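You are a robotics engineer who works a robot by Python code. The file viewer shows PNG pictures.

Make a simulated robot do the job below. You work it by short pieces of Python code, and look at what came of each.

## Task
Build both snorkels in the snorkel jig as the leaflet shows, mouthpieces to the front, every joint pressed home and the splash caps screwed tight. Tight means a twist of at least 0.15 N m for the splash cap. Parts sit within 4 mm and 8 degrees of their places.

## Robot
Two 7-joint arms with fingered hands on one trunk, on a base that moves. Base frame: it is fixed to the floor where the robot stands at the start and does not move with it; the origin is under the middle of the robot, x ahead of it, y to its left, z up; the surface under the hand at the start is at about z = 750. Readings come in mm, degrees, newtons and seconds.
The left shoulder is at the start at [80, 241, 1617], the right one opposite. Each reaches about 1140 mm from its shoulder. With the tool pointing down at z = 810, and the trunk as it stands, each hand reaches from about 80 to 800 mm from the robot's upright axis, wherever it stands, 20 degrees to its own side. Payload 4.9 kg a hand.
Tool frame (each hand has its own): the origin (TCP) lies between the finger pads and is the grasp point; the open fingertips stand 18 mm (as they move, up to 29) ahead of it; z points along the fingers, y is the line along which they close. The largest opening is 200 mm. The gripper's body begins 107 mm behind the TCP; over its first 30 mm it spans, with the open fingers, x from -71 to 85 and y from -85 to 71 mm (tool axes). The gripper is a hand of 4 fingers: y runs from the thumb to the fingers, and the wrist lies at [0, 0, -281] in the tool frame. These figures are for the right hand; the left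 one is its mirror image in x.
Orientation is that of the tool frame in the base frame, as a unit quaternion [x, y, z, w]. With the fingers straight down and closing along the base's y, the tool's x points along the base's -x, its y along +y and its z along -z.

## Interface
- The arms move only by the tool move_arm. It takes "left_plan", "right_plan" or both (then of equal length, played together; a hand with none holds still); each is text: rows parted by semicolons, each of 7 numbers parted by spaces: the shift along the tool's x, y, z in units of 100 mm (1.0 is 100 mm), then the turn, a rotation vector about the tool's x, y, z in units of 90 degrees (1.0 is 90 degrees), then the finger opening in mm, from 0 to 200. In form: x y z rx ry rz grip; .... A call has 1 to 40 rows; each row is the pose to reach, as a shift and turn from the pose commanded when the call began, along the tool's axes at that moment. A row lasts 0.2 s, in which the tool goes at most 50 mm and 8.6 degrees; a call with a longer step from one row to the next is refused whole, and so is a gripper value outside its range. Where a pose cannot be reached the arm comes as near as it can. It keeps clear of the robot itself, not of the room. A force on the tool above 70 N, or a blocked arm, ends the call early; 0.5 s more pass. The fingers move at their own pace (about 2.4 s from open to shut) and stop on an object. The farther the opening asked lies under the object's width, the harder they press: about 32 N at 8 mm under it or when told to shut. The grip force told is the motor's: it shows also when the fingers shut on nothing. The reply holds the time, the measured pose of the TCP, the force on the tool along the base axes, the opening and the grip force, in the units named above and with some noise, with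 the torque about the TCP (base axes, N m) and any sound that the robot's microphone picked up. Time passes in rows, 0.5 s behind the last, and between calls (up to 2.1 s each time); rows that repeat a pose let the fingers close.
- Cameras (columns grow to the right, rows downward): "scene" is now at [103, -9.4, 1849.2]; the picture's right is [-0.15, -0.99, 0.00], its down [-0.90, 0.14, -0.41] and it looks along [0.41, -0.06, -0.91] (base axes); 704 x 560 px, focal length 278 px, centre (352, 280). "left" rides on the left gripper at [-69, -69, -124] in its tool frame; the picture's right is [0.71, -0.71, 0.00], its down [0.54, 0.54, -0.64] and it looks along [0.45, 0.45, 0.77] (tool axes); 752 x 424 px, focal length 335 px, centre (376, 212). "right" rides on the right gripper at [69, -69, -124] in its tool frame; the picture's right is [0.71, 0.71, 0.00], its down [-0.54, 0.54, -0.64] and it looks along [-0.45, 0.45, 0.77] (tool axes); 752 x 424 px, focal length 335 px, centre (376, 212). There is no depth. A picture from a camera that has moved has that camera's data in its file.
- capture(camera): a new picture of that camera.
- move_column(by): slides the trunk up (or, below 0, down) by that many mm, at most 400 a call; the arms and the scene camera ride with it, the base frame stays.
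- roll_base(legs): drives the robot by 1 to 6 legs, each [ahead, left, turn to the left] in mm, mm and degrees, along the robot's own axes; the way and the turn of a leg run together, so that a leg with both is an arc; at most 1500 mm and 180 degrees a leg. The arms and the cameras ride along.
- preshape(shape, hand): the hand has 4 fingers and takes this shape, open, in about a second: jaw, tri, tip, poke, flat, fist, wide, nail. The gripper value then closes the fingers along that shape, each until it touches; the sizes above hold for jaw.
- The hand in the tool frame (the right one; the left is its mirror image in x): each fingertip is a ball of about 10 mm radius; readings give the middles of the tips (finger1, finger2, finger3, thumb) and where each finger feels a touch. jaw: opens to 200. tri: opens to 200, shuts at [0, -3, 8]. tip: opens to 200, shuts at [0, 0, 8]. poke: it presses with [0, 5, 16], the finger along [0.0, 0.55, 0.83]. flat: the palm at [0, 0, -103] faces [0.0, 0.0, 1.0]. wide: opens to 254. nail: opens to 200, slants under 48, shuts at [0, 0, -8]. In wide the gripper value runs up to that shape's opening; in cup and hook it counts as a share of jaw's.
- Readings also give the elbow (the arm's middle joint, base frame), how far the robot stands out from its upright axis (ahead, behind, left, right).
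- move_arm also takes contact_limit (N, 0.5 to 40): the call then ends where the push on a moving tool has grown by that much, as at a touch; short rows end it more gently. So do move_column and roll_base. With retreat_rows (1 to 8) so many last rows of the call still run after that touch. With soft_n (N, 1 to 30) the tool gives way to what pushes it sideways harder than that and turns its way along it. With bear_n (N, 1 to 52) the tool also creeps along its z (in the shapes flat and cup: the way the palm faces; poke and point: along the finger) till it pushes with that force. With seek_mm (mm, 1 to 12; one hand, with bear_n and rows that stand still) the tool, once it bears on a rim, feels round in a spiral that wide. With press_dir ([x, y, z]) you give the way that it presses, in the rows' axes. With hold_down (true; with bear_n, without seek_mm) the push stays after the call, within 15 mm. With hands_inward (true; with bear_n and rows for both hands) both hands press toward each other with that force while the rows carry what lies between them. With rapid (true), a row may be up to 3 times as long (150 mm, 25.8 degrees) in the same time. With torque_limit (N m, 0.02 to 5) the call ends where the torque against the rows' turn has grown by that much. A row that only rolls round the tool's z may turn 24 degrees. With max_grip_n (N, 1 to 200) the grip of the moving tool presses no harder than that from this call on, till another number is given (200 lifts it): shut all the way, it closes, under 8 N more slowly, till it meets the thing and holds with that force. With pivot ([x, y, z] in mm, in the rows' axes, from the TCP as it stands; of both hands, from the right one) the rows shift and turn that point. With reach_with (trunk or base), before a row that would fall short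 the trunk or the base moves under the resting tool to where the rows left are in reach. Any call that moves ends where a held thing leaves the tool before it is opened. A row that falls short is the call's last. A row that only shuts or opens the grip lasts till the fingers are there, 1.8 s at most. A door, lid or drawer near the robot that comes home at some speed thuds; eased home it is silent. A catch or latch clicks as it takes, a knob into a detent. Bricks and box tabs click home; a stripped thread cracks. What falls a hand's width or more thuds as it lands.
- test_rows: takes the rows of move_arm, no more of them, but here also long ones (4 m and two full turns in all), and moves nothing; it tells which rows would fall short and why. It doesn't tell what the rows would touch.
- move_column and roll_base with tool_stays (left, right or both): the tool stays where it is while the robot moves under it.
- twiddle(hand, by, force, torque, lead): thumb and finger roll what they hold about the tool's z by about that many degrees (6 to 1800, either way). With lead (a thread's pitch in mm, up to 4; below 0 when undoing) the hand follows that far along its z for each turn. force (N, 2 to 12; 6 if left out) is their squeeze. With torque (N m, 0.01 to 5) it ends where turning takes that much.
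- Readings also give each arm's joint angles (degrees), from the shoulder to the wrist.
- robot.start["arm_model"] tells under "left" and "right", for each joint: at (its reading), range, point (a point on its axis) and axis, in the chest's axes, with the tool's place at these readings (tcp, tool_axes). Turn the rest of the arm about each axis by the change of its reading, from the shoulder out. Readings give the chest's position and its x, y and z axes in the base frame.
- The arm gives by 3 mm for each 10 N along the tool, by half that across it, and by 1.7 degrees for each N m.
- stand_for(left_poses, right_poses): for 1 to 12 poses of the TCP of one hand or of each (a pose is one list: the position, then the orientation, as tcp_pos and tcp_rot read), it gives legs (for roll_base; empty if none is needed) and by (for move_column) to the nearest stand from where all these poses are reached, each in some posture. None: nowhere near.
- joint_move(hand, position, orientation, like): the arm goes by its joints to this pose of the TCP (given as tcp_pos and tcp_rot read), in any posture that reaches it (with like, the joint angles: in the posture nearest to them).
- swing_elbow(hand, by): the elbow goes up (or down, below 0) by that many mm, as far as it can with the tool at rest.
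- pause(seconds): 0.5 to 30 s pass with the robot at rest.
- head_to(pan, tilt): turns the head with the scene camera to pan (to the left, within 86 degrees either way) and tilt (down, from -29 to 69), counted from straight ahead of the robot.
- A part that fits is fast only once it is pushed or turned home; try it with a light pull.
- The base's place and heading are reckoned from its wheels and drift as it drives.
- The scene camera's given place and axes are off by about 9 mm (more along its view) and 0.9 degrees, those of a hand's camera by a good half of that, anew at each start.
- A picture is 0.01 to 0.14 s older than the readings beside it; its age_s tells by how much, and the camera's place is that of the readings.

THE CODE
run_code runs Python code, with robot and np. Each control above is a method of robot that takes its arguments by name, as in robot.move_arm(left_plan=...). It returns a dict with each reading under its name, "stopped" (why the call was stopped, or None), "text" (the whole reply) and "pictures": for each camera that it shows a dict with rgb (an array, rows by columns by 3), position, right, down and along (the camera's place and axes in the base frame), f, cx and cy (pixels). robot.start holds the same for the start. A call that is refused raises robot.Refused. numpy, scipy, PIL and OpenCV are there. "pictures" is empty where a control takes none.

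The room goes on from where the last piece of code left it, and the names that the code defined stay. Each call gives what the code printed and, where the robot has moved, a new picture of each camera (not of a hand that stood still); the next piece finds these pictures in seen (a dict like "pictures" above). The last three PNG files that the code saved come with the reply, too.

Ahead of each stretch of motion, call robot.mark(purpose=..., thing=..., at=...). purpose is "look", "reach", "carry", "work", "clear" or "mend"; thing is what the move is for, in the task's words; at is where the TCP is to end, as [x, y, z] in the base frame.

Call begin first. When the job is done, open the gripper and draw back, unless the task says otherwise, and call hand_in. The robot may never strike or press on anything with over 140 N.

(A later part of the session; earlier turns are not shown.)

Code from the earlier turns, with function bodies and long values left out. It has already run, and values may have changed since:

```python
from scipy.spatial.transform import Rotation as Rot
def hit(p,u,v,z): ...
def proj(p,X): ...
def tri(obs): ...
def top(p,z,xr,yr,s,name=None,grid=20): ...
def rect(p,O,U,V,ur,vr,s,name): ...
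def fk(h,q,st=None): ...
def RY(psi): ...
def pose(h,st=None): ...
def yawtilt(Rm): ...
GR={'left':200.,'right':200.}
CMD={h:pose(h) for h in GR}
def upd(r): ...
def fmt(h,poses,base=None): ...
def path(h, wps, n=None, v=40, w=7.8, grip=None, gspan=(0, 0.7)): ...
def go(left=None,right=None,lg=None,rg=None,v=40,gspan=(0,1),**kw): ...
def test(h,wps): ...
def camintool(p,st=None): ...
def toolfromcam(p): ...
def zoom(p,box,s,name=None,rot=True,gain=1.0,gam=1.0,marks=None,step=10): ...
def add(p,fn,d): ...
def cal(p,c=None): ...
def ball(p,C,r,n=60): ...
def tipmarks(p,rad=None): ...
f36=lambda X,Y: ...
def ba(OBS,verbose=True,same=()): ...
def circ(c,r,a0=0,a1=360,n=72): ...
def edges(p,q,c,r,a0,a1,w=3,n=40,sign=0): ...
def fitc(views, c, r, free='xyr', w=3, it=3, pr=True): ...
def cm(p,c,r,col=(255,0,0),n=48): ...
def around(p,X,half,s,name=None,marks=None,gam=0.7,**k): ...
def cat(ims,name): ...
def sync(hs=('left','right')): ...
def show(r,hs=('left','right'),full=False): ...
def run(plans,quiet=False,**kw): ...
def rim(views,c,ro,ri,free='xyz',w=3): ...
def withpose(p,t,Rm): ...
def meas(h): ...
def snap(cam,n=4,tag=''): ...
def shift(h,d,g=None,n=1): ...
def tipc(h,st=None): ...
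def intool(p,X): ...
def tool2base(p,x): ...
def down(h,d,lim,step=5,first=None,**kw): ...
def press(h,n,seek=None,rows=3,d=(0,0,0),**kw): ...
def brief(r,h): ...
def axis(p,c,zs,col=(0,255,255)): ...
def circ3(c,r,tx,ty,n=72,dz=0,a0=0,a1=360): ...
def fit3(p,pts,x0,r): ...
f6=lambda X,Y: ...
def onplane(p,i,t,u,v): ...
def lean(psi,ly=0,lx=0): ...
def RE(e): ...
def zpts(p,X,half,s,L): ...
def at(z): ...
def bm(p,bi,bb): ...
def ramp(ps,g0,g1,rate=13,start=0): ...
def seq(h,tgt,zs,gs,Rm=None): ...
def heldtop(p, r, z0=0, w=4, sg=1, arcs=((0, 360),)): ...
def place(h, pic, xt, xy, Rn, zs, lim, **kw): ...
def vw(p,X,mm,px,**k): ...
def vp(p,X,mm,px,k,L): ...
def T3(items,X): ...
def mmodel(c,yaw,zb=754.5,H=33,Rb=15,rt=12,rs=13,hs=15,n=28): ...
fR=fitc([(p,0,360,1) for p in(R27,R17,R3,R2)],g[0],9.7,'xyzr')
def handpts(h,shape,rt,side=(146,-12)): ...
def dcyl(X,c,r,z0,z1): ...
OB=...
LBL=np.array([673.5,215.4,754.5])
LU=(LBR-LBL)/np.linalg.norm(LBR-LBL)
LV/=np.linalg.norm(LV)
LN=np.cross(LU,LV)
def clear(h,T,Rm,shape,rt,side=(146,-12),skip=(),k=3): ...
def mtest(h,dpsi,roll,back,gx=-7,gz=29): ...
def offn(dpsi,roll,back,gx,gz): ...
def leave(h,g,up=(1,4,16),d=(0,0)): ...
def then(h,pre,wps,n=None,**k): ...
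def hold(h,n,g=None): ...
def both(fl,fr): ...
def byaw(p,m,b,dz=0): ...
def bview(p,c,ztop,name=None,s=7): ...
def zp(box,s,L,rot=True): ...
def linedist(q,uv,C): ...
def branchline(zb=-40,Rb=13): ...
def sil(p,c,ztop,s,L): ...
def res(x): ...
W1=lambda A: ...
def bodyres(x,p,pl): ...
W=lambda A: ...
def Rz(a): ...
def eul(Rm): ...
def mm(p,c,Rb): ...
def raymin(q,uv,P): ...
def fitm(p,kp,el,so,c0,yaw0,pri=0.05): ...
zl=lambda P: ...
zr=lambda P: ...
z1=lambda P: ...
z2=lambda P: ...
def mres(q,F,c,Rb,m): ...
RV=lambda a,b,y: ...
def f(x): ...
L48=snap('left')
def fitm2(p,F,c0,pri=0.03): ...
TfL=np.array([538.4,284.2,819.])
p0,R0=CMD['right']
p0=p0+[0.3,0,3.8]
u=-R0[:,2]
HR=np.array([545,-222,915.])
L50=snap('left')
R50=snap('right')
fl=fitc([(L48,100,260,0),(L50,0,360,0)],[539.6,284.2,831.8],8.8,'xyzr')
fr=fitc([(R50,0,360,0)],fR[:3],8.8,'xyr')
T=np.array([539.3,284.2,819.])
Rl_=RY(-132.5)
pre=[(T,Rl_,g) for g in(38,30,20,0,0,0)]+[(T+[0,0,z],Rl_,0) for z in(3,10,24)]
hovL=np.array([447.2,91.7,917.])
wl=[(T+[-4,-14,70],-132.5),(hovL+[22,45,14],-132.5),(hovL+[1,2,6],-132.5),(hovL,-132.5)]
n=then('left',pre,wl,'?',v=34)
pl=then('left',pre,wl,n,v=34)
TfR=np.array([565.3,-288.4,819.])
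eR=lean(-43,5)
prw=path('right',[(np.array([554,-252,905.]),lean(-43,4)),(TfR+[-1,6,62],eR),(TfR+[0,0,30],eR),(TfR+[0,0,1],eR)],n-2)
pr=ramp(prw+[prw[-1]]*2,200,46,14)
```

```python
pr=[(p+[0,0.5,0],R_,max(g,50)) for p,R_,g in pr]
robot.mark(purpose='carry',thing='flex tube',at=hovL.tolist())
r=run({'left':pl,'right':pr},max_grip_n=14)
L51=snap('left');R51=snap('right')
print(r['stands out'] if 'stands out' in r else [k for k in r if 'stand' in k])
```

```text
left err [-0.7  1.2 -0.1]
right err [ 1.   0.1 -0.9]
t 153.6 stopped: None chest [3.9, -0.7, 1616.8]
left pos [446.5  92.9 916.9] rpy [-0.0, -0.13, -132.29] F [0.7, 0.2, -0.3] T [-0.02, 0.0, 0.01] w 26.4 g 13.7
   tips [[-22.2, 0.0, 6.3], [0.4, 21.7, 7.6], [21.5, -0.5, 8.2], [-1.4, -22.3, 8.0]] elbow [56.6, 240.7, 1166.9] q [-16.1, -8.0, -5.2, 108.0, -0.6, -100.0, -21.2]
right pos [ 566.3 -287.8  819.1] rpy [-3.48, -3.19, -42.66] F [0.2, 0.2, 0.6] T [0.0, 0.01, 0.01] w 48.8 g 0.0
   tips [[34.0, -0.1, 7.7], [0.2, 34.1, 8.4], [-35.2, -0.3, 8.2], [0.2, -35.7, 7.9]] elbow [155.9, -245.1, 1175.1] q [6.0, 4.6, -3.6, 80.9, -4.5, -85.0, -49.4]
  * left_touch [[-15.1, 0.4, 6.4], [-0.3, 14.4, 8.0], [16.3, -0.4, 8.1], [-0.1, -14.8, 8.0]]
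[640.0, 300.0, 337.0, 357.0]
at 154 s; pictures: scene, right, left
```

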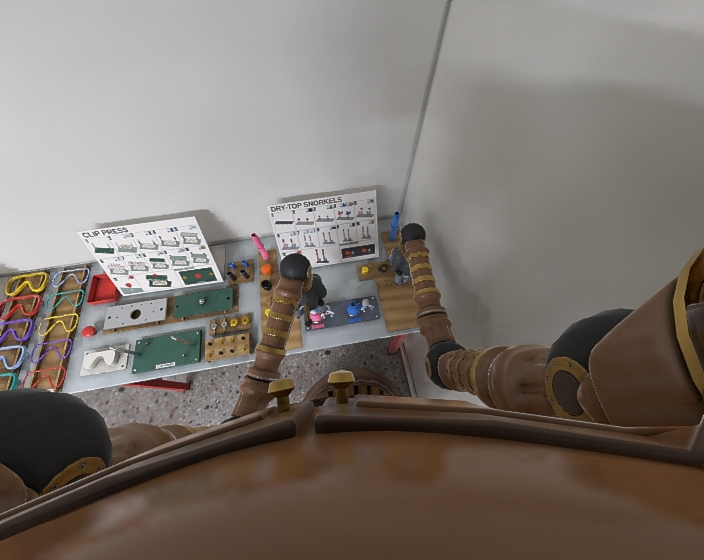

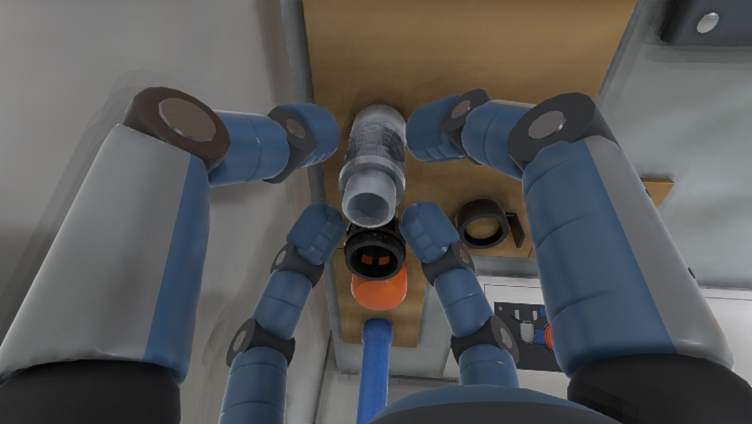

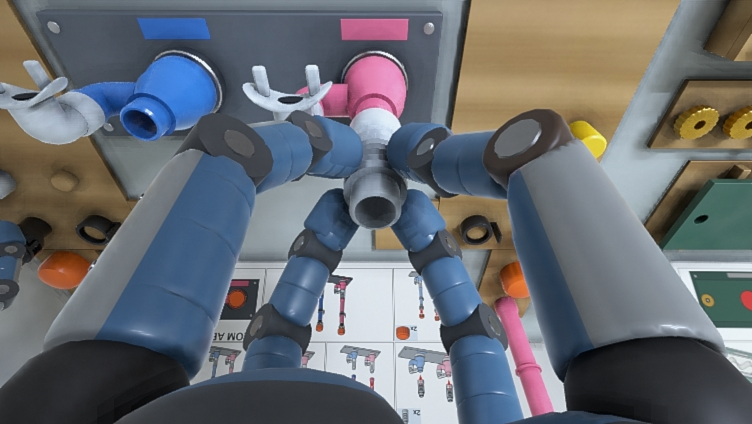

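```python
tl=fitc([(L51,0,360,0)],tool2base(L51,[0,0,-15]),8.9,'xyz');print(intool(L51,tl))
y=heldtop(L51,8.9,-15,sg=0)
top_=tool2base(L51,y);L=76.8
bl=fitc([(L51,135,225,0)],top_-[0,0,L],15,'xy');print(intool(L51,bl))
nl=fitc([(L51,110,250,0)],[447.5,92,774.5],26.7,'xy')
mk=[cm(L51,top_,8.9),cm(L51,top_-[0,0,14],15,(0,255,0)),cm(L51,bl[:3],15,(0,255,0)),cm(L51,[447.2,91.7,827.5],14.5,(255,255,0)),cm(L51,nl[:3],26.7)]
fr=fitc([(R50,0,360,0),(R51,0,360,0)],[566,-288.7,832.5],8.9,'xyz');fr1=fitc([(R51,0,360,0)],[566,-288.7,832.8],8.9,'xy');print(intool(R51,fr1))
cat([zoom(L51,(335,45,425,240),5.5,marks=mk,gam=1),zoom(R51,(330,95,420,240),6,marks=[cm(R51,fr1[:3],8.9),cm(R51,fr1[:3]-[0,0,14],15,(0,255,0)),cm(R51,[fr1[0],fr1[1],756],15,(0,255,0))],gam=0.7)],'a.png')
```

```text
circle [446.93  93.1  931.11   8.9 ] n 38 med 0.1
[  0.45   0.16 -14.24]
free [  0.44   0.16 -14.26] on axis [  0.14  -0.14 -14.77] r 8.86
circle [446.56  93.57 854.83  15.  ] n 40 med 0.2
[ 0.72 -0.42 62.03]
circle [447.82  93.48 774.5   26.7 ] n 40 med 0.19
circle [ 564.62 -287.84  834.2     8.9 ] n 55 med 0.16
circle [ 566.01 -288.48  832.8     8.9 ] n 21 med 0.22
[ -0.98  -1.54 -13.56]
at 154 s; pictures: a.png
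```

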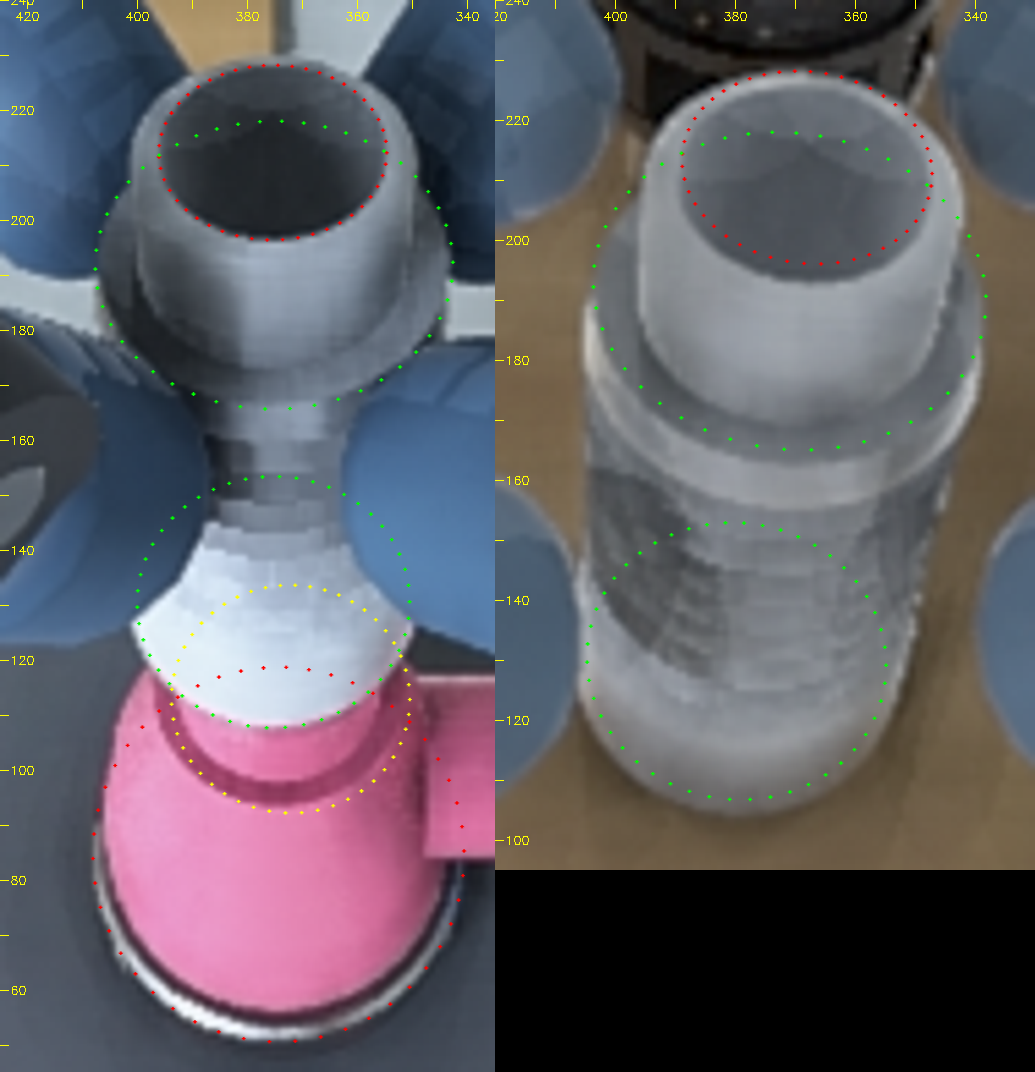

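```python
sh=fitc([(L51,130,230,0)],[448,92.6,827.5],14.5,'xy',w=1.5)
fr1=fitc([(R51,100,260,0)],[564.8,-288.4,832.8],8.9,'xy',w=2);print(intool(R51,fr1))
xt=intool(L51,bl);tg=np.array([447.7,92.6]);Rn=RY(-132.5)
robot.mark(purpose='work',thing='flex tube',at=(np.r_[tg,827.5]-Rn@xt).tolist())
r=place('left',L51,xt,tg,Rn,[850,847,844.5,841,837,833,829,826,823],14)
L52=snap('left');print(tool2base(L52,xt))
zoom(L52,(300,45,450,240),5,'a.png')
```

```text
circle [447.84  93.18 827.5   14.5 ] n 40 med 0.1
circle [ 564.34 -288.33  832.8     8.9 ] n 40 med 0.1
[  0.35  -2.56 -13.57]
left err [ 0.3 -0.7  4.6]
t 155.8 stopped: None chest [2.9, -1.0, 1616.9]
left pos [447.8  91.1 889.7] rpy [-0.24, 0.35, -132.81] F [-1.3, 1.1, 9.1] T [0.0, 0.01, -0.03] w 26.3 g 13.5
   tips [[-22.2, 0.0, 6.3], [0.4, 21.7, 7.6], [21.5, -0.5, 8.2], [-1.4, -22.3, 8.0]] elbow [61.6, 242.9, 1167.8] q [-16.3, -7.8, -5.4, 104.0, -1.1, -96.3, -21.3]
  * left_touch [[-14.7, 0.3, 7.0], [0.9, 14.6, 7.6], [15.9, -0.3, 8.0], [-0.4, -16.0, 8.5]]
  * heard snap
['heard: snap']
[448.06464731  92.39277085 827.64400748]
at 156 s; pictures: scene, left, a.png
```

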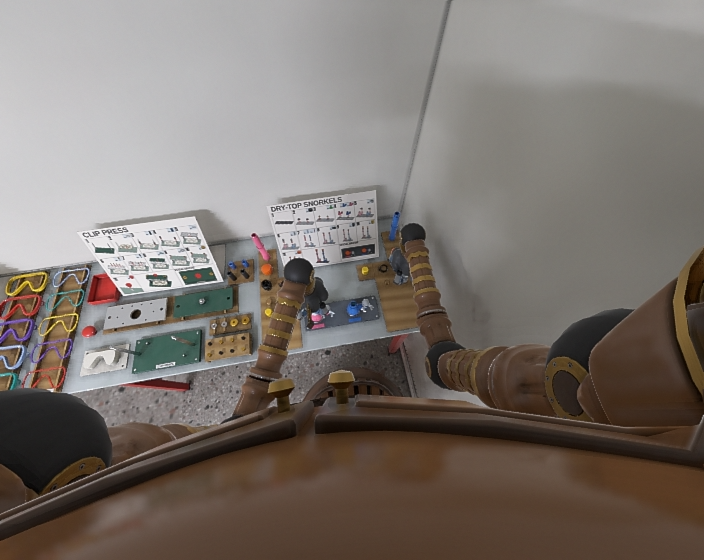

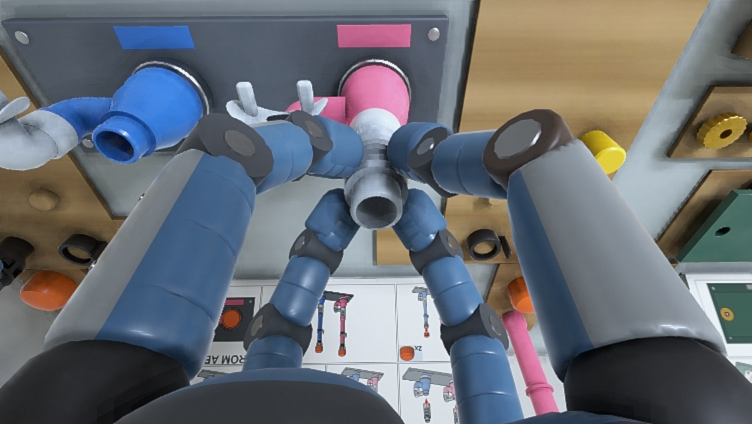

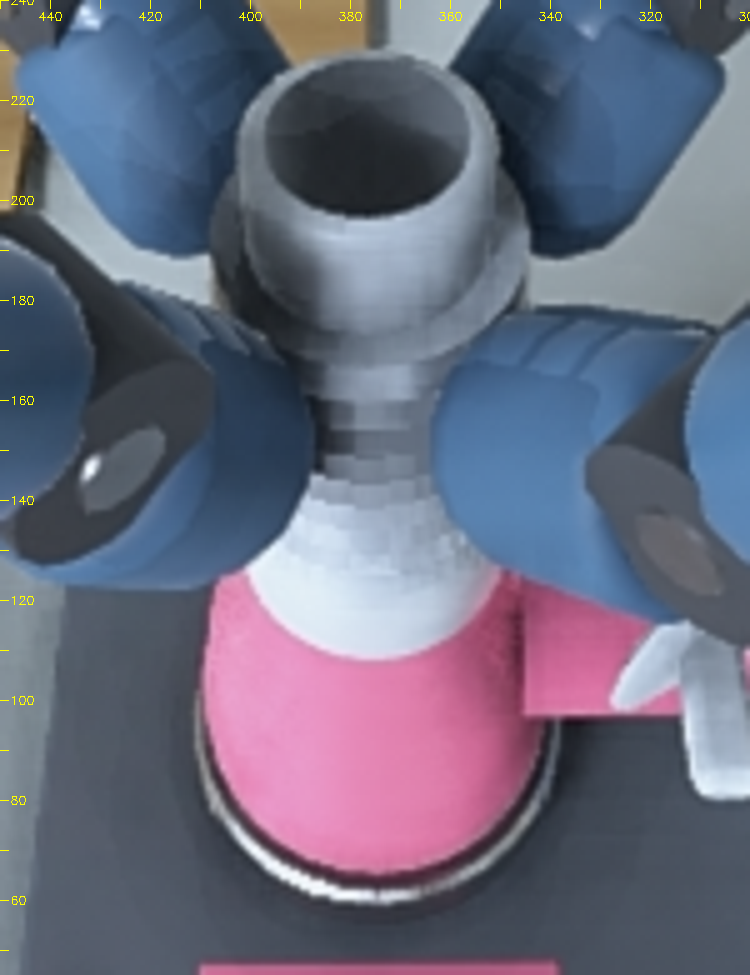

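```python
def tubemk(p,c,zs_rs,col=(255,255,0)): return [cm(p,[c[0],c[1],z],r,col,24) for z,r in zs_rs]
TZ=[(756,14),(772,14),(852,15),(923,12.5),(937,10.5)]
cat([zoom(L48,(345,235,415,410),5,marks=tubemk(L48,(752,294),TZ),gam=1),zoom(L51,(485,285,565,424),6,marks=tubemk(L51,(752,294),TZ),gam=1),zoom(R50,(270,245,350,424),5,marks=tubemk(R50,(780,-280),TZ),gam=0.7)],'a.png')
for z in(905,920):
  for ly in(0,4,7):
    print(z,ly,clear('right',np.array([780,-280,z]),RE(lean(-43,ly)),'jaw',33,skip=['tubeR']),clear('left',np.array([752,294,z]),RE(lean(-132.5,ly)),'jaw',33,skip=['tubeL']))
print(LBL,LU,LV,LN)
print(robot.test_rows(right_plan=fmt('right',[(np.array([780,-280,915.]),RE(lean(-43,5)),50)]))['text'])
print(robot.test_rows(left_plan=fmt('left',[(np.array([752,294,915.]),RY(-132.5),50),(np.array([447.5,92,1075.]),RY(-132.5),50)]))['text'])
```

```text
905 0 [(4.7, 'wall'), (18.9, 'leaflet'), (106.7, 'capR')] [(14.8, 'leaflet'), (101.0, 'capL'), (128.8, 'cageL')]
905 4 [(12.8, 'wall'), (13.5, 'leaflet'), (105.3, 'capR')] [(18.3, 'leaflet'), (99.4, 'capL'), (127.4, 'board')]
905 7 [(8.2, 'leaflet'), (19.1, 'wall'), (104.2, 'capR')] [(21.0, 'leaflet'), (98.3, 'capL'), (126.2, 'board')]
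920 0 [(4.7, 'wall'), (18.9, 'leaflet'), (120.6, 'capR')] [(14.9, 'leaflet'), (115.6, 'capL'), (139.0, 'cageL')]
920 4 [(12.8, 'wall'), (15.7, 'leaflet'), (119.3, 'capR')] [(18.3, 'leaflet'), (114.0, 'capL'), (137.9, 'cageL')]
920 7 [(13.4, 'leaflet'), (19.1, 'wall'), (118.2, 'capR')] [(21.0, 'leaflet'), (112.9, 'capL'), (137.0, 'cageL')]
[673.5 215.4 754.5] [ 0.04464287 -0.99900298 -0.00023746] [0.45599198 0.02016561 0.88975539] [-0.8888635  -0.03982952  0.4564376 ]
every row is in reach
right fingertips at the last pose, as now bent (base frame): [[757.0, -257.0, 904.0], [805.0, -255.0, 904.0], [808.0, -303.0, 908.0], [758.0, -305.0, 908.0]]
every row is in reach
left fingertips at the last pose, as now bent (base frame): [[432.0, 74.0, 1069.0], [463.0, 75.0, 1068.0], [462.0, 107.0, 1068.0], [431.0, 105.0, 1068.0]]
at 156 s; pictures: scene, a.png
```

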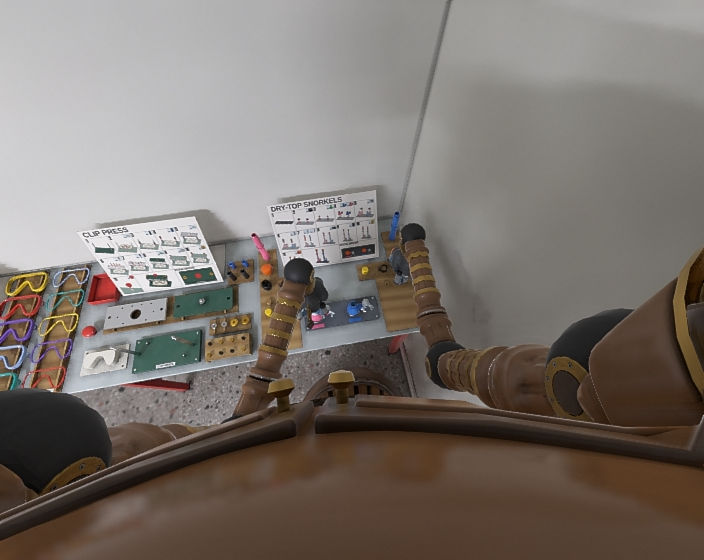

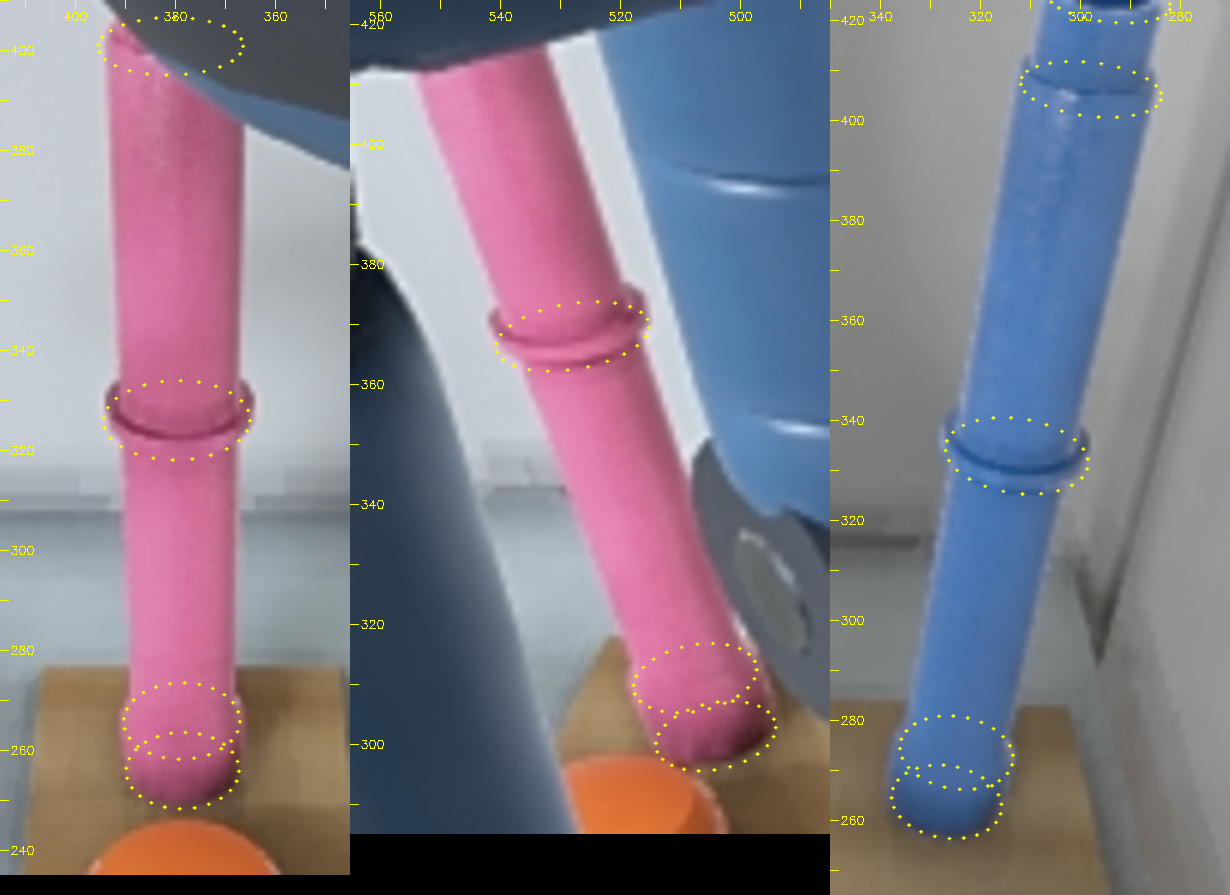

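```python
OB['flexL']=[(np.array([447.8,92.4]),15.2,820,891),(np.array([447.8,92.4]),11.2,820,905)]
OB['tubeL']=[((753,294),12.2,750,940),((753,294),15.2,750,856)];OB['tubeR']=[((780,-280),12.2,750,940),((780,-280),15.2,750,856)]
p0,R0=CMD['left'];p0=p0+[0,0,4.3]
pre=[(p0,R0,44),(p0+[0,0,0.5],R0,44),(p0+[0,0,12],R0,44),(p0+[0,0,38],R0,44)]
TtL=np.array([752.3,294.5,905.])
wl=[(p0+[25,32,70],-132.5),(np.array([620,262,985.]),-132.5),(TtL+[-15,0,80],-132.5),(TtL+[0,0,55],-132.5),(TtL,-132.5)]
CMD['right']=toolfromcam(R51);Rr_=RE(eR)
T=np.array([564.6,-287.7,819.])
preR=[(T,Rr_,g) for g in(42,34,24,0,0,0)]+[(T+[0,0,z],Rr_,0) for z in(3,10,24)]
hovR=np.array([454.7,-56.5,917.])
wr=[(T+[-5,20,75],eR),(hovR+[45,-75,28],eR),(hovR+[6,-10,22],eR),(hovR,eR)]
n=max(then('left',pre,wl,'?',v=38),then('right',preR,wr,'?',v=36))
pl=then('left',pre,wl,n,v=38);pl=[(p,R_,44 if i<5 else 47) for i,(p,R_,g) in enumerate(pl)]
pr=then('right',preR,wr,n,v=36)
for a,b in zip(pl,pr): print(a[0].round(0),clear('left',a[0],a[1],'jaw',32,k=2),b[0].round(0),clear('right',b[0],b[1],'jaw',23,k=1,skip=['flexR']))
robot.mark(purpose='carry',thing='flex tube',at=hovR.tolist())
r=run({'left':pl,'right':pr},max_grip_n=14)
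L53=snap('left');R53=snap('right')
```

```text
[448.  92. 889.] [(5.0, 'flexL'), (6.5, 'mouthL')] [ 565. -288.  819.] [(16.7, 'wall')]
[448.  92. 890.] [(5.0, 'flexL'), (7.0, 'mouthL')] [ 565. -288.  819.] [(16.7, 'wall')]
[448.  92. 901.] [(5.2, 'flexL'), (18.5, 'mouthL')] [ 565. -288.  819.] [(16.7, 'wall')]
[448.  92. 927.] [(13.5, 'flexL'), (43.7, 'mouthL')] [ 565. -288.  819.] [(16.7, 'wall')]
[455. 102. 940.] [(17.4, 'flexL'), (58.0, 'mouthL')] [ 565. -288.  819.] [(16.7, 'wall')]
[471. 122. 958.] [(34.6, 'flexL'), (83.5, 'mouthL')] [ 565. -288.  819.] [(16.7, 'wall')]
[491. 145. 966.] [(48.0, 'flexL'), (105.1, 'bodyL')] [ 565. -288.  822.] [(16.7, 'wall')]
[511. 169. 972.] [(70.8, 'flexL'), (120.8, 'bodyL')] [ 565. -288.  829.] [(16.7, 'wall')]
[532. 192. 977.] [(95.7, 'flexL'), (140.7, 'bodyL')] [ 565. -288.  843.] [(16.7, 'wall')]
[554. 215. 981.] [(120.3, 'flexL'), (153.4, 'tubeL')] [ 564. -283.  861.] [(21.2, 'wall')]
[578. 236. 983.] [(128.7, 'tubeL'), (146.8, 'flexL')] [ 560. -270.  891.] [(34.1, 'wall')]
[604. 254. 985.] [(104.5, 'tubeL'), (126.3, 'leaflet')] [ 552. -246.  911.] [(58.7, 'wall')]
[633. 267. 985.] [(81.1, 'tubeL'), (101.6, 'leaflet')] [ 541. -219.  925.] [(86.6, 'wall')]
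[663. 278. 985.] [(57.0, 'tubeL'), (77.3, 'leaflet')] [ 528. -190.  935.] [(85.5, 'mouthR')]
[693. 287. 985.] [(36.4, 'tubeL'), (55.2, 'leaflet')] [ 514. -161.  942.] [(71.4, 'mouthR')]
[724. 293. 985.] [(27.7, 'tubeL'), (33.9, 'leaflet')] [ 500. -132.  945.] [(62.6, 'mouthR')]
[749. 294. 971.] [(17.0, 'leaflet'), (18.0, 'tubeL')] [ 484. -103.  944.] [(60.3, 'mouthR')]
[752. 294. 940.] [(8.1, 'tubeL'), (15.8, 'leaflet')] [466. -75. 941.] [(57.3, 'mouthR')]
[752. 294. 916.] [(8.1, 'tubeL'), (15.8, 'leaflet')] [457. -60. 928.] [(45.9, 'mouthR')]
[752. 294. 905.] [(8.1, 'tubeL'), (15.8, 'leaflet')] [455. -56. 917.] [(35.7, 'mouthR')]
left err [ 1.2 -2.8  2.4]
right err [ 2.9  1.  -1.2]
t 161.2 stopped: None chest [5.6, 1.5, 1615.8]
left pos [753.5 291.7 907.4] rpy [-0.11, 0.07, -132.82] F [-0.3, -0.1, 0.9] T [0.04, -0.07, 0.01] w 48.3 g 0.1
   tips [[-33.7, -0.5, 8.3], [-0.1, 34.3, 7.3], [33.5, 0.6, 8.0], [-0.5, -32.4, 8.2]] elbow [343.2, 240.7, 1253.7] q [-0.8, 30.3, 9.2, 57.3, -4.8, -87.2, -49.8]
right pos [457.6 -55.5 915.8] rpy [-3.96, -3.58, -43.03] F [0.1, -0.4, 0.0] T [0.01, -0.03, -0.02] w 35.5 g 14.4
   tips [[21.5, -0.1, 6.5], [-0.6, 21.1, 4.6], [-23.9, 0.5, 5.7], [-0.1, -24.5, 5.4]] elbow [87.1, -224.5, 1166.7] q [-9.6, -3.7, -18.7, 103.2, -6.0, -102.0, -19.7]
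  * right_touch [[15.1, -1.1, 5.5], [-0.1, 13.6, 5.8], [-15.8, -1.1, 5.4], [-0.6, -16.5, 5.6]]
at 161 s; pictures: scene, right, left
```

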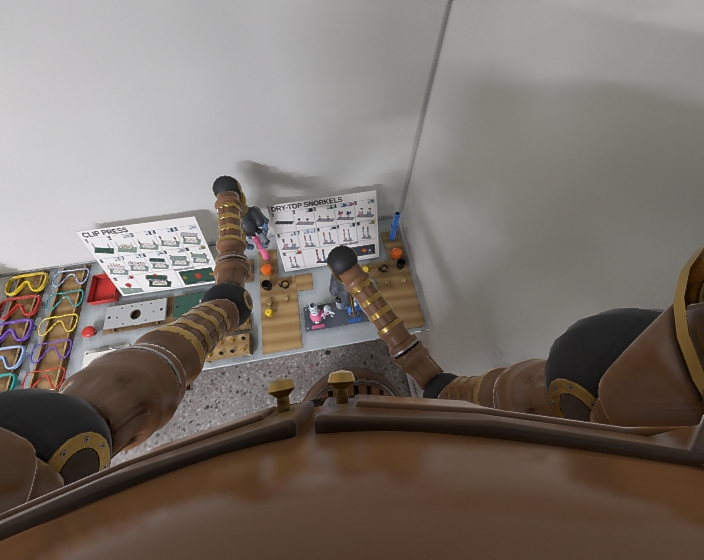

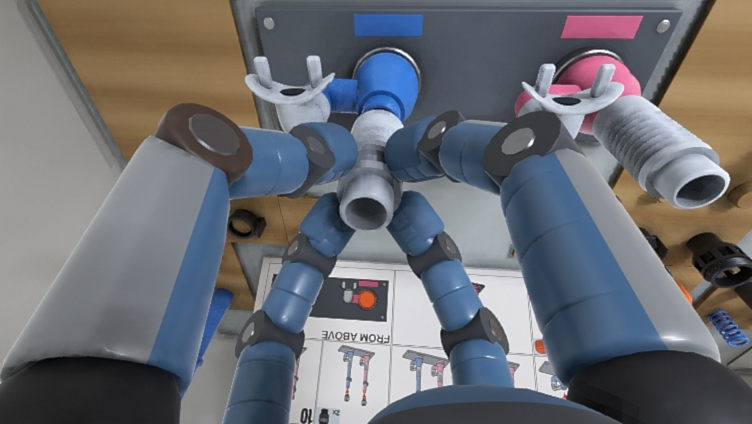

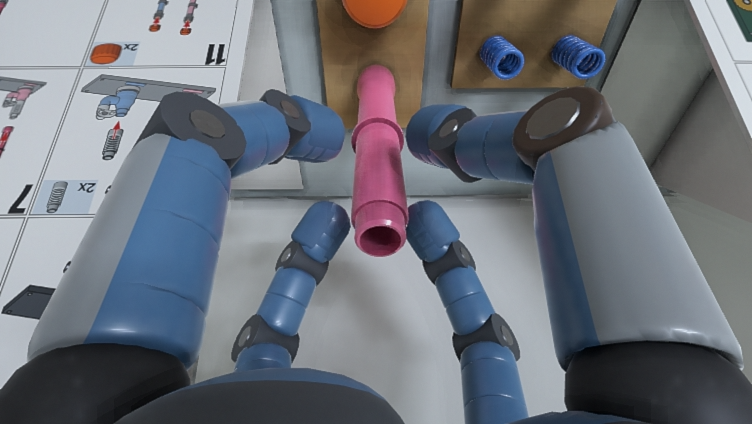

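```python
tr_=fitc([(R53,0,360,0)],tool2base(R53,[0,-1,-15]),8.9,'xyz',w=4);print(intool(R53,tr_))
br=fitc([(R53,135,225,0)],tr_[:3]-[0,0,76.8],15,'xy',w=4);print(intool(R53,br))
sh=fitc([(R53,130,230,0)],[455,-57,827.5],14.5,'xy',w=2)
nr=fitc([(R53,110,250,0)],[454.5,-57,774.5],26.7,'xy')
fL2=fitc([(R53,0,360,0)],[447.8,92.4,904.4],8.9,'xy')
mk=[cm(R53,tr_[:3],8.9),cm(R53,tr_[:3]-[0,0,14],15,(0,255,0)),cm(R53,br[:3],15,(0,255,0)),cm(R53,sh[:3],14.5,(255,255,0)),cm(R53,nr[:3],26.7)]
tp=fitc([(L53,0,360,0)],[753,294,940],8.5,'xyr',w=4)
cat([zoom(R53,(335,40,430,240),5,marks=mk,gam=0.8),zoom(L53,(335,60,425,260),5,marks=[cm(L53,tp[:3],tp[3])]+tubemk(L53,tp,[(756,14.5),(853,15),(926,12)]),gam=1)],'a.png')
```

```text
circle [456.81 -56.77 931.3    8.9 ] n 36 med 0.09
[ -1.24  -2.47 -15.28]
circle [458.07 -57.3  854.5   15.  ] n 40 med 0.15
[ 2.27  3.29 61.24]
circle [456.33 -57.54 827.5   14.5 ] n 40 med 0.1
circle [456.07 -57.5  774.5   26.7 ] n 40 med 0.11
circle [449.    93.06 904.4    8.9 ] n 24 med 0.53
circle [753.36 293.55 940.     8.3 ] n 39 med 0.29
at 161 s; pictures: a.png
```

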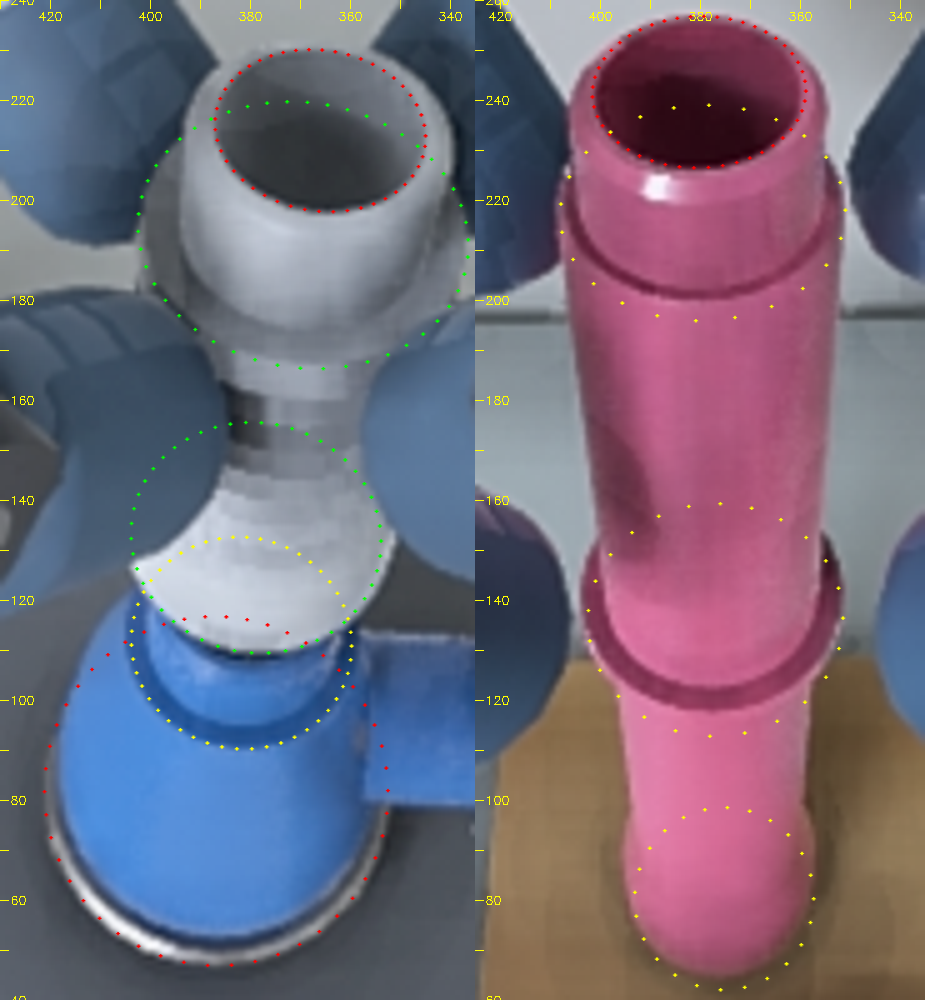

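```python
t,Rm=toolfromcam(R53);xt=intool(R53,br)
def upright(a):
    a=np.array(a,float);a/=np.linalg.norm(a);w=np.cross(a,[0,0,1.]);return Rot.from_rotvec(w).as_matrix()
Rn=upright(tr_[:3]-br[:3])@Rm;print(yawtilt(Rn))
tg=np.array([456.0,-57.4])
robot.mark(purpose='work',thing='flex tube',at=(np.r_[tg,827.5]-Rn@xt).tolist())
r=place('right',R53,xt,tg,Rn,[850,847,844.5,841,837,833,829,826,823],14)
R54=snap('right');print(tool2base(R54,xt))
zoom(R54,(300,45,450,240),5,'a.png',gam=0.8)
```

```text
[ -4.31  -2.62 -43.01]
right err [-1.9  0.4  3.9]
t 163.5 stopped: None chest [4.7, 0.8, 1616.7]
right pos [454.6 -55.7 888.2] rpy [-4.08, -2.56, -43.09] F [0.7, -1.0, 11.1] T [-0.05, -0.01, 0.03] w 35.6 g 14.2
   tips [[22.0, -0.7, 5.5], [-0.6, 21.1, 4.6], [-23.9, 0.5, 5.7], [-0.1, -24.5, 5.4]] elbow [87.1, -224.5, 1166.7] q [-9.4, -3.7, -18.3, 99.5, -5.1, -98.8, -19.8]
  * right_touch [[14.6, -0.7, 6.4], [0.2, 13.7, 5.4], [-16.1, -0.5, 5.2], [-1.0, -16.6, 6.0]]
  * heard snap
['heard: snap']
[454.21912424 -56.76681153 826.84810619]
at 164 s; pictures: scene, right, a.png
```

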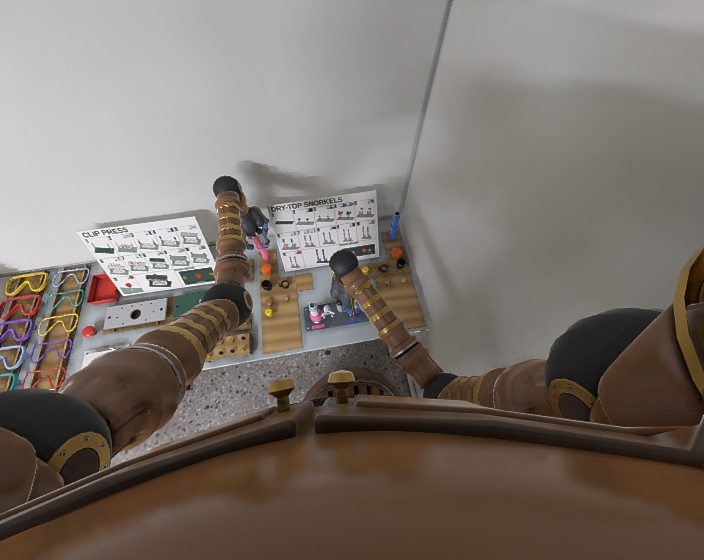

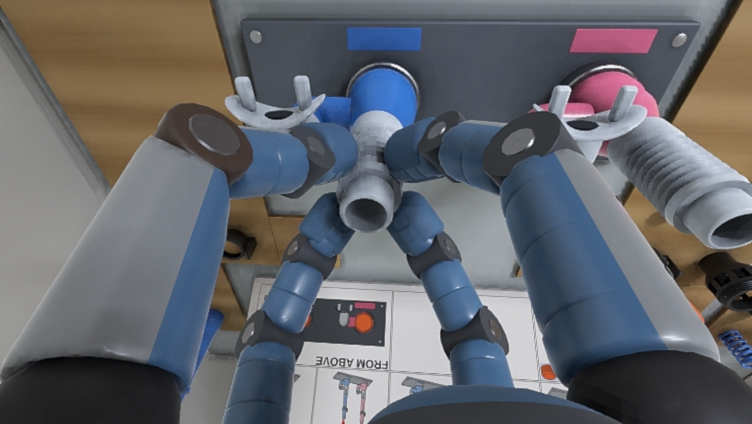

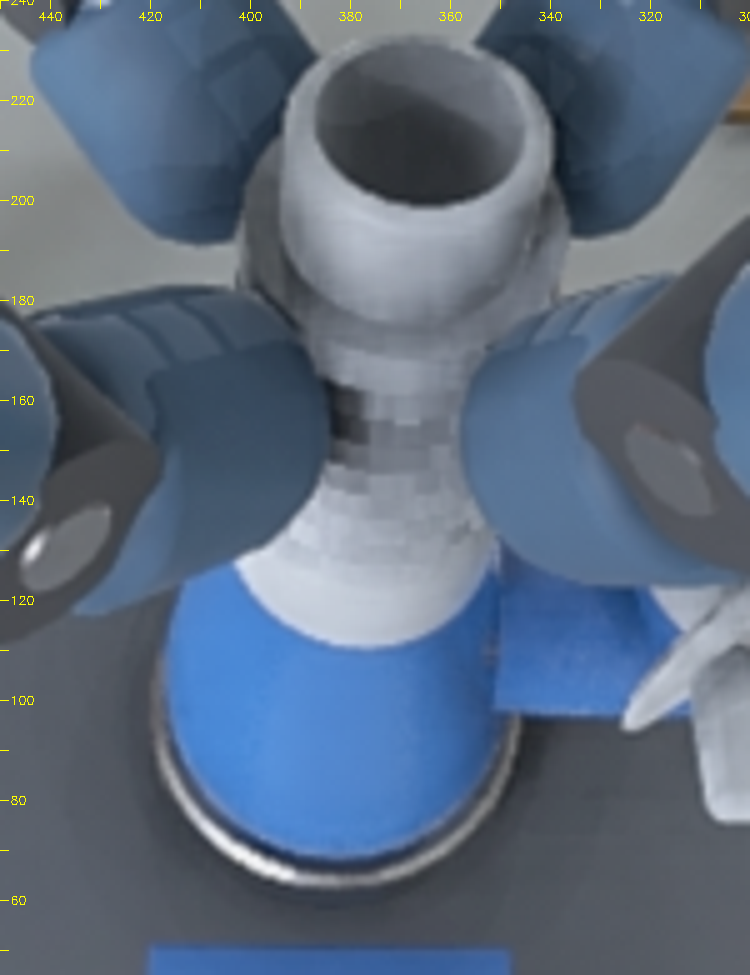

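```python
OB['flexR']=[(np.array([454.7,-57.2]),15.2,820,891),(np.array([454.7,-57.2]),11.2,820,905)]
p0,R0=CMD['right'];p0=p0+[0,0,3.8]
preR=[(p0,R0,46),(p0+[0,0,0.5],R0,46),(p0+[0,0,12],R0,46),(p0+[0,0,38],R0,46)]
TtR=np.array([780.3,-279.3,905.]);eT=lean(-43,4.2)
wr=[(p0+[28,-28,70],eul(R0)),(np.array([635,-245,985.]),eT),(TtR+[-18,0,80],eT),(TtR+[0,0,55],eT),(TtR,eT)]
CMD['left']=toolfromcam(L53);T=np.array([753.9,293.6,905.5]);Rl_=RY(-132.5)
pre=[(T,Rl_,g) for g in(40,32,24,14,0,0,0)]+[(T+[0,0,z],Rl_,0) for z in(3,10,24)]
wl=[(T+[-8,-1,55],-132.5),(np.array([660,255,972.]),-132.5),(np.array([520,160,968.]),-132.5)]
n=max(then('left',pre,wl,'?',v=38),then('right',preR,wr,'?',v=36))
pl=then('left',pre,wl,n,v=38);pr=then('right',preR,wr,n,v=36)
for a,b in zip(pl,pr): print(a[0].round(0),clear('left',a[0],a[1],'jaw',22,k=1,skip=['tubeL']),b[0].round(0),clear('right',b[0],b[1],'jaw',33,k=3))
robot.mark(purpose='reach',thing='tube',at=TtR.tolist())
r=run({'left':pl,'right':pr},max_grip_n=16)
L55=snap('left');R55=snap('right');print(r['stands out'])
```

```text
[754. 294. 906.] [(18.3, 'leaflet')] [457. -56. 888.] [(4.7, 'flexR'), (7.1, 'mouthR'), (28.2, 'bodyR')]
[754. 294. 906.] [(18.3, 'leaflet')] [457. -56. 889.] [(4.7, 'flexR'), (7.6, 'mouthR'), (28.7, 'bodyR')]
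[754. 294. 906.] [(18.3, 'leaflet')] [457. -56. 900.] [(5.1, 'flexR'), (19.1, 'mouthR'), (39.0, 'bodyR')]
[754. 294. 906.] [(18.3, 'leaflet')] [457. -56. 926.] [(13.1, 'flexR'), (44.2, 'mouthR'), (63.3, 'bodyR')]
[754. 294. 906.] [(18.3, 'leaflet')] [466. -65. 939.] [(15.4, 'flexR'), (56.5, 'mouthR'), (74.4, 'bodyR')]
[754. 294. 906.] [(18.3, 'leaflet')] [485. -85. 958.] [(33.1, 'flexR'), (76.5, 'mouthR'), (93.1, 'bodyR')]
[754. 294. 906.] [(18.3, 'leaflet')] [ 507. -110.  966.] [(49.1, 'flexR'), (83.7, 'mouthR'), (104.7, 'bodyR')]
[754. 294. 908.] [(19.2, 'leaflet')] [ 527. -136.  972.] [(74.5, 'flexR'), (93.5, 'mouthR'), (122.5, 'bodyR')]
[754. 294. 916.] [(19.8, 'leaflet')] [ 547. -163.  977.] [(99.4, 'flexR'), (109.9, 'mouthR'), (141.5, 'wall')]
[754. 294. 930.] [(19.8, 'leaflet')] [ 568. -189.  981.] [(114.1, 'wall'), (126.9, 'flexR'), (131.7, 'mouthR')]
[751. 293. 948.] [(19.7, 'leaflet')] [ 591. -214.  983.] [(88.1, 'wall'), (140.6, 'tubeR'), (153.0, 'leaflet')]
[727. 286. 966.] [(27.6, 'leaflet')] [ 617. -235.  985.] [(65.4, 'wall'), (114.9, 'tubeR'), (131.5, 'leaflet')]
[696. 273. 970.] [(49.4, 'leaflet')] [ 648. -250.  985.] [(48.7, 'wall'), (89.2, 'tubeR'), (105.6, 'leaflet')]
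[665. 258. 972.] [(73.4, 'leaflet')] [ 679. -262.  985.] [(35.8, 'wall'), (64.3, 'tubeR'), (79.6, 'leaflet')]
[635. 241. 972.] [(99.9, 'leaflet')] [ 712. -271.  985.] [(25.0, 'wall'), (40.7, 'tubeR'), (55.8, 'leaflet')]
[605. 223. 972.] [(126.6, 'leaflet')] [ 745. -278.  985.] [(16.9, 'wall'), (28.0, 'tubeR'), (32.8, 'leaflet')]
[577. 204. 971.] [(129.8, 'flexL')] [ 775. -279.  975.] [(14.2, 'wall'), (15.5, 'leaflet'), (19.8, 'tubeR')]
[549. 184. 970.] [(101.9, 'flexL')] [ 780. -279.  942.] [(8.9, 'tubeR'), (13.9, 'wall'), (14.8, 'leaflet')]
[529. 168. 969.] [(83.3, 'flexL')] [ 780. -279.  917.] [(8.9, 'tubeR'), (13.9, 'wall'), (14.9, 'leaflet')]
[520. 160. 968.] [(74.6, 'flexL')] [ 780. -279.  905.] [(8.9, 'tubeR'), (12.4, 'leaflet'), (13.9, 'wall')]
left err [-1.6 -0.6 -1. ]
right err [-1.5  1.3 -0.8]
t 169.0 stopped: None chest [6.4, -0.5, 1617.4]
left pos [518.4 159.4 967. ] rpy [-0.25, -0.04, -132.38] F [1.0, 0.5, -1.1] T [0.03, -0.04, -0.04] w 21.6 g 16.2
   tips [[-19.0, -0.6, 6.5], [-0.2, 19.7, 6.9], [20.1, 0.3, 6.6], [0.0, -17.5, 8.4]] elbow [112.1, 233.4, 1168.1] q [-13.5, -0.9, 2.7, 107.9, -0.1, -106.9, -31.6]
right pos [ 778.8 -278.   904.2] rpy [-3.02, -2.75, -42.76] F [-0.5, 0.2, 0.8] T [-0.01, 0.01, -0.03] w 46.9 g 0.0
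   tips [[33.4, 0.5, 7.6], [-0.1, 32.4, 7.8], [-31.8, -0.4, 7.7], [-0.3, -33.6, 7.8]] elbow [370.8, -260.5, 1272.9] q [5.1, 34.9, -7.8, 49.0, 0.4, -83.6, -45.8]
  * left_touch [[-11.1, 0.8, 7.3], [1.0, 13.1, 7.7], [13.2, 1.4, 6.8], [1.5, -12.2, 6.9]]
[852.0, 300.0, 335.0, 347.0]
at 169 s; pictures: scene, right, left
```

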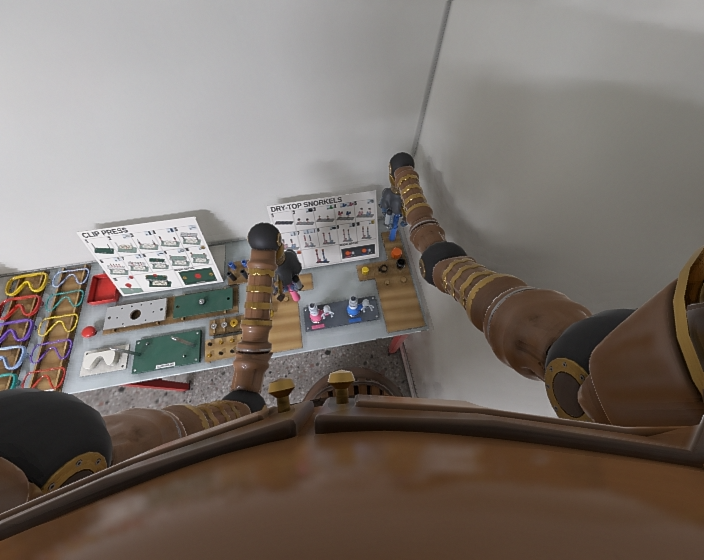

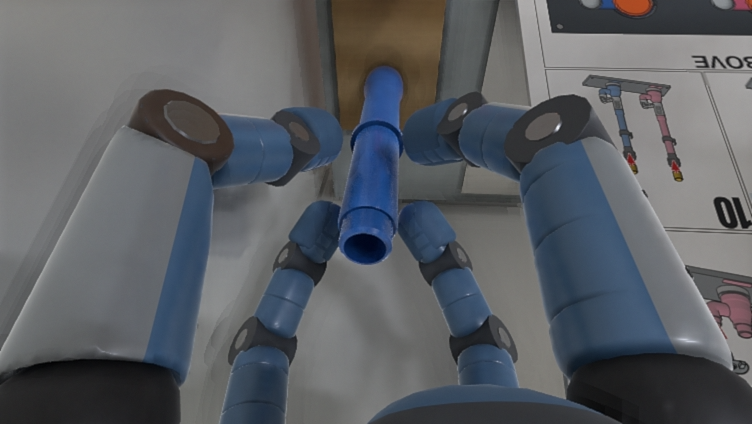

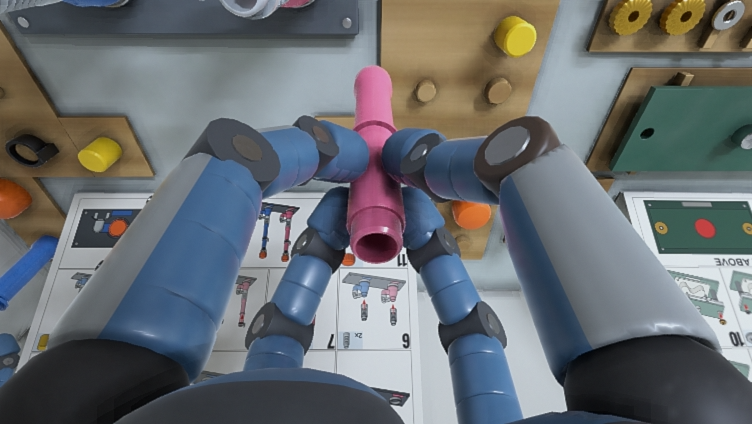

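```python
t1=fitc([(L53,0,360,0)],[753.4,293.6,940],8.3,'xyz',w=2)
tb=fitc([(R55,0,360,0)],[780,-280,940],8.3,'xyr',w=4);tb=fitc([(R55,0,360,0)],tb[:3],tb[3],'xyr',w=2)
bb=fitc([(R55,120,240,0)],[780,-280,756],14,'xy',w=3);bp=fitc([(L53,120,240,0)],[754,293.6,756],14,'xy',w=3)
cp=fitc([(L53,110,250,0)],[754,293.6,857],15,'xy',w=2);cb=fitc([(R55,110,250,0)],[780,-280,857],15,'xy',w=2)
th=fitc([(L55,0,360,0)],tool2base(L55,[0,0,-38]),8.3,'xyz',w=4);print(intool(L55,th))
bh=fitc([(L55,120,240,0)],th[:3]-[0,0,184],14,'xy',w=3);print(intool(L55,bh))
cat([zoom(R55,(330,55,420,275),4.8,marks=[cm(R55,tb[:3],tb[3]),cm(R55,bb[:3],14,(0,255,0)),cm(R55,cb[:3],15,(0,255,0))],gam=0.6),zoom(L55,(330,55,420,275),4.8,marks=[cm(L55,th[:3],8.3),cm(L55,bh[:3],14,(0,255,0))],gam=0.8),zoom(L53,(330,55,420,275),4.8,marks=[cm(L53,t1[:3],8.3),cm(L53,bp[:3],14,(0,255,0)),cm(L53,cp[:3],15,(0,255,0))],gam=0.8)],'a.png')
```

```text
circle [753.62 293.6  939.74   8.3 ] n 39 med 0.32
circle [ 777.77 -278.23  940.      7.92] n 40 med 0.11
circle [ 777.76 -278.23  940.      7.91] n 37 med 0.11
circle [ 779.87 -278.69  756.     14.  ] n 40 med 0.23
circle [754.84 294.66 756.    14.  ] n 37 med 0.19
circle [754.53 293.94 857.    15.  ] n 38 med 0.1
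circle [ 779.75 -278.51  857.     15.  ] n 40 med 0.11
circle [ 519.84  159.93 1001.83    8.3 ] n 39 med 0.22
[  1.34   0.61 -34.85]
circle [519.05 159.9  817.83  14.  ] n 40 med 0.12
[  0.9    0.83 149.15]
at 169 s; pictures: a.png
```

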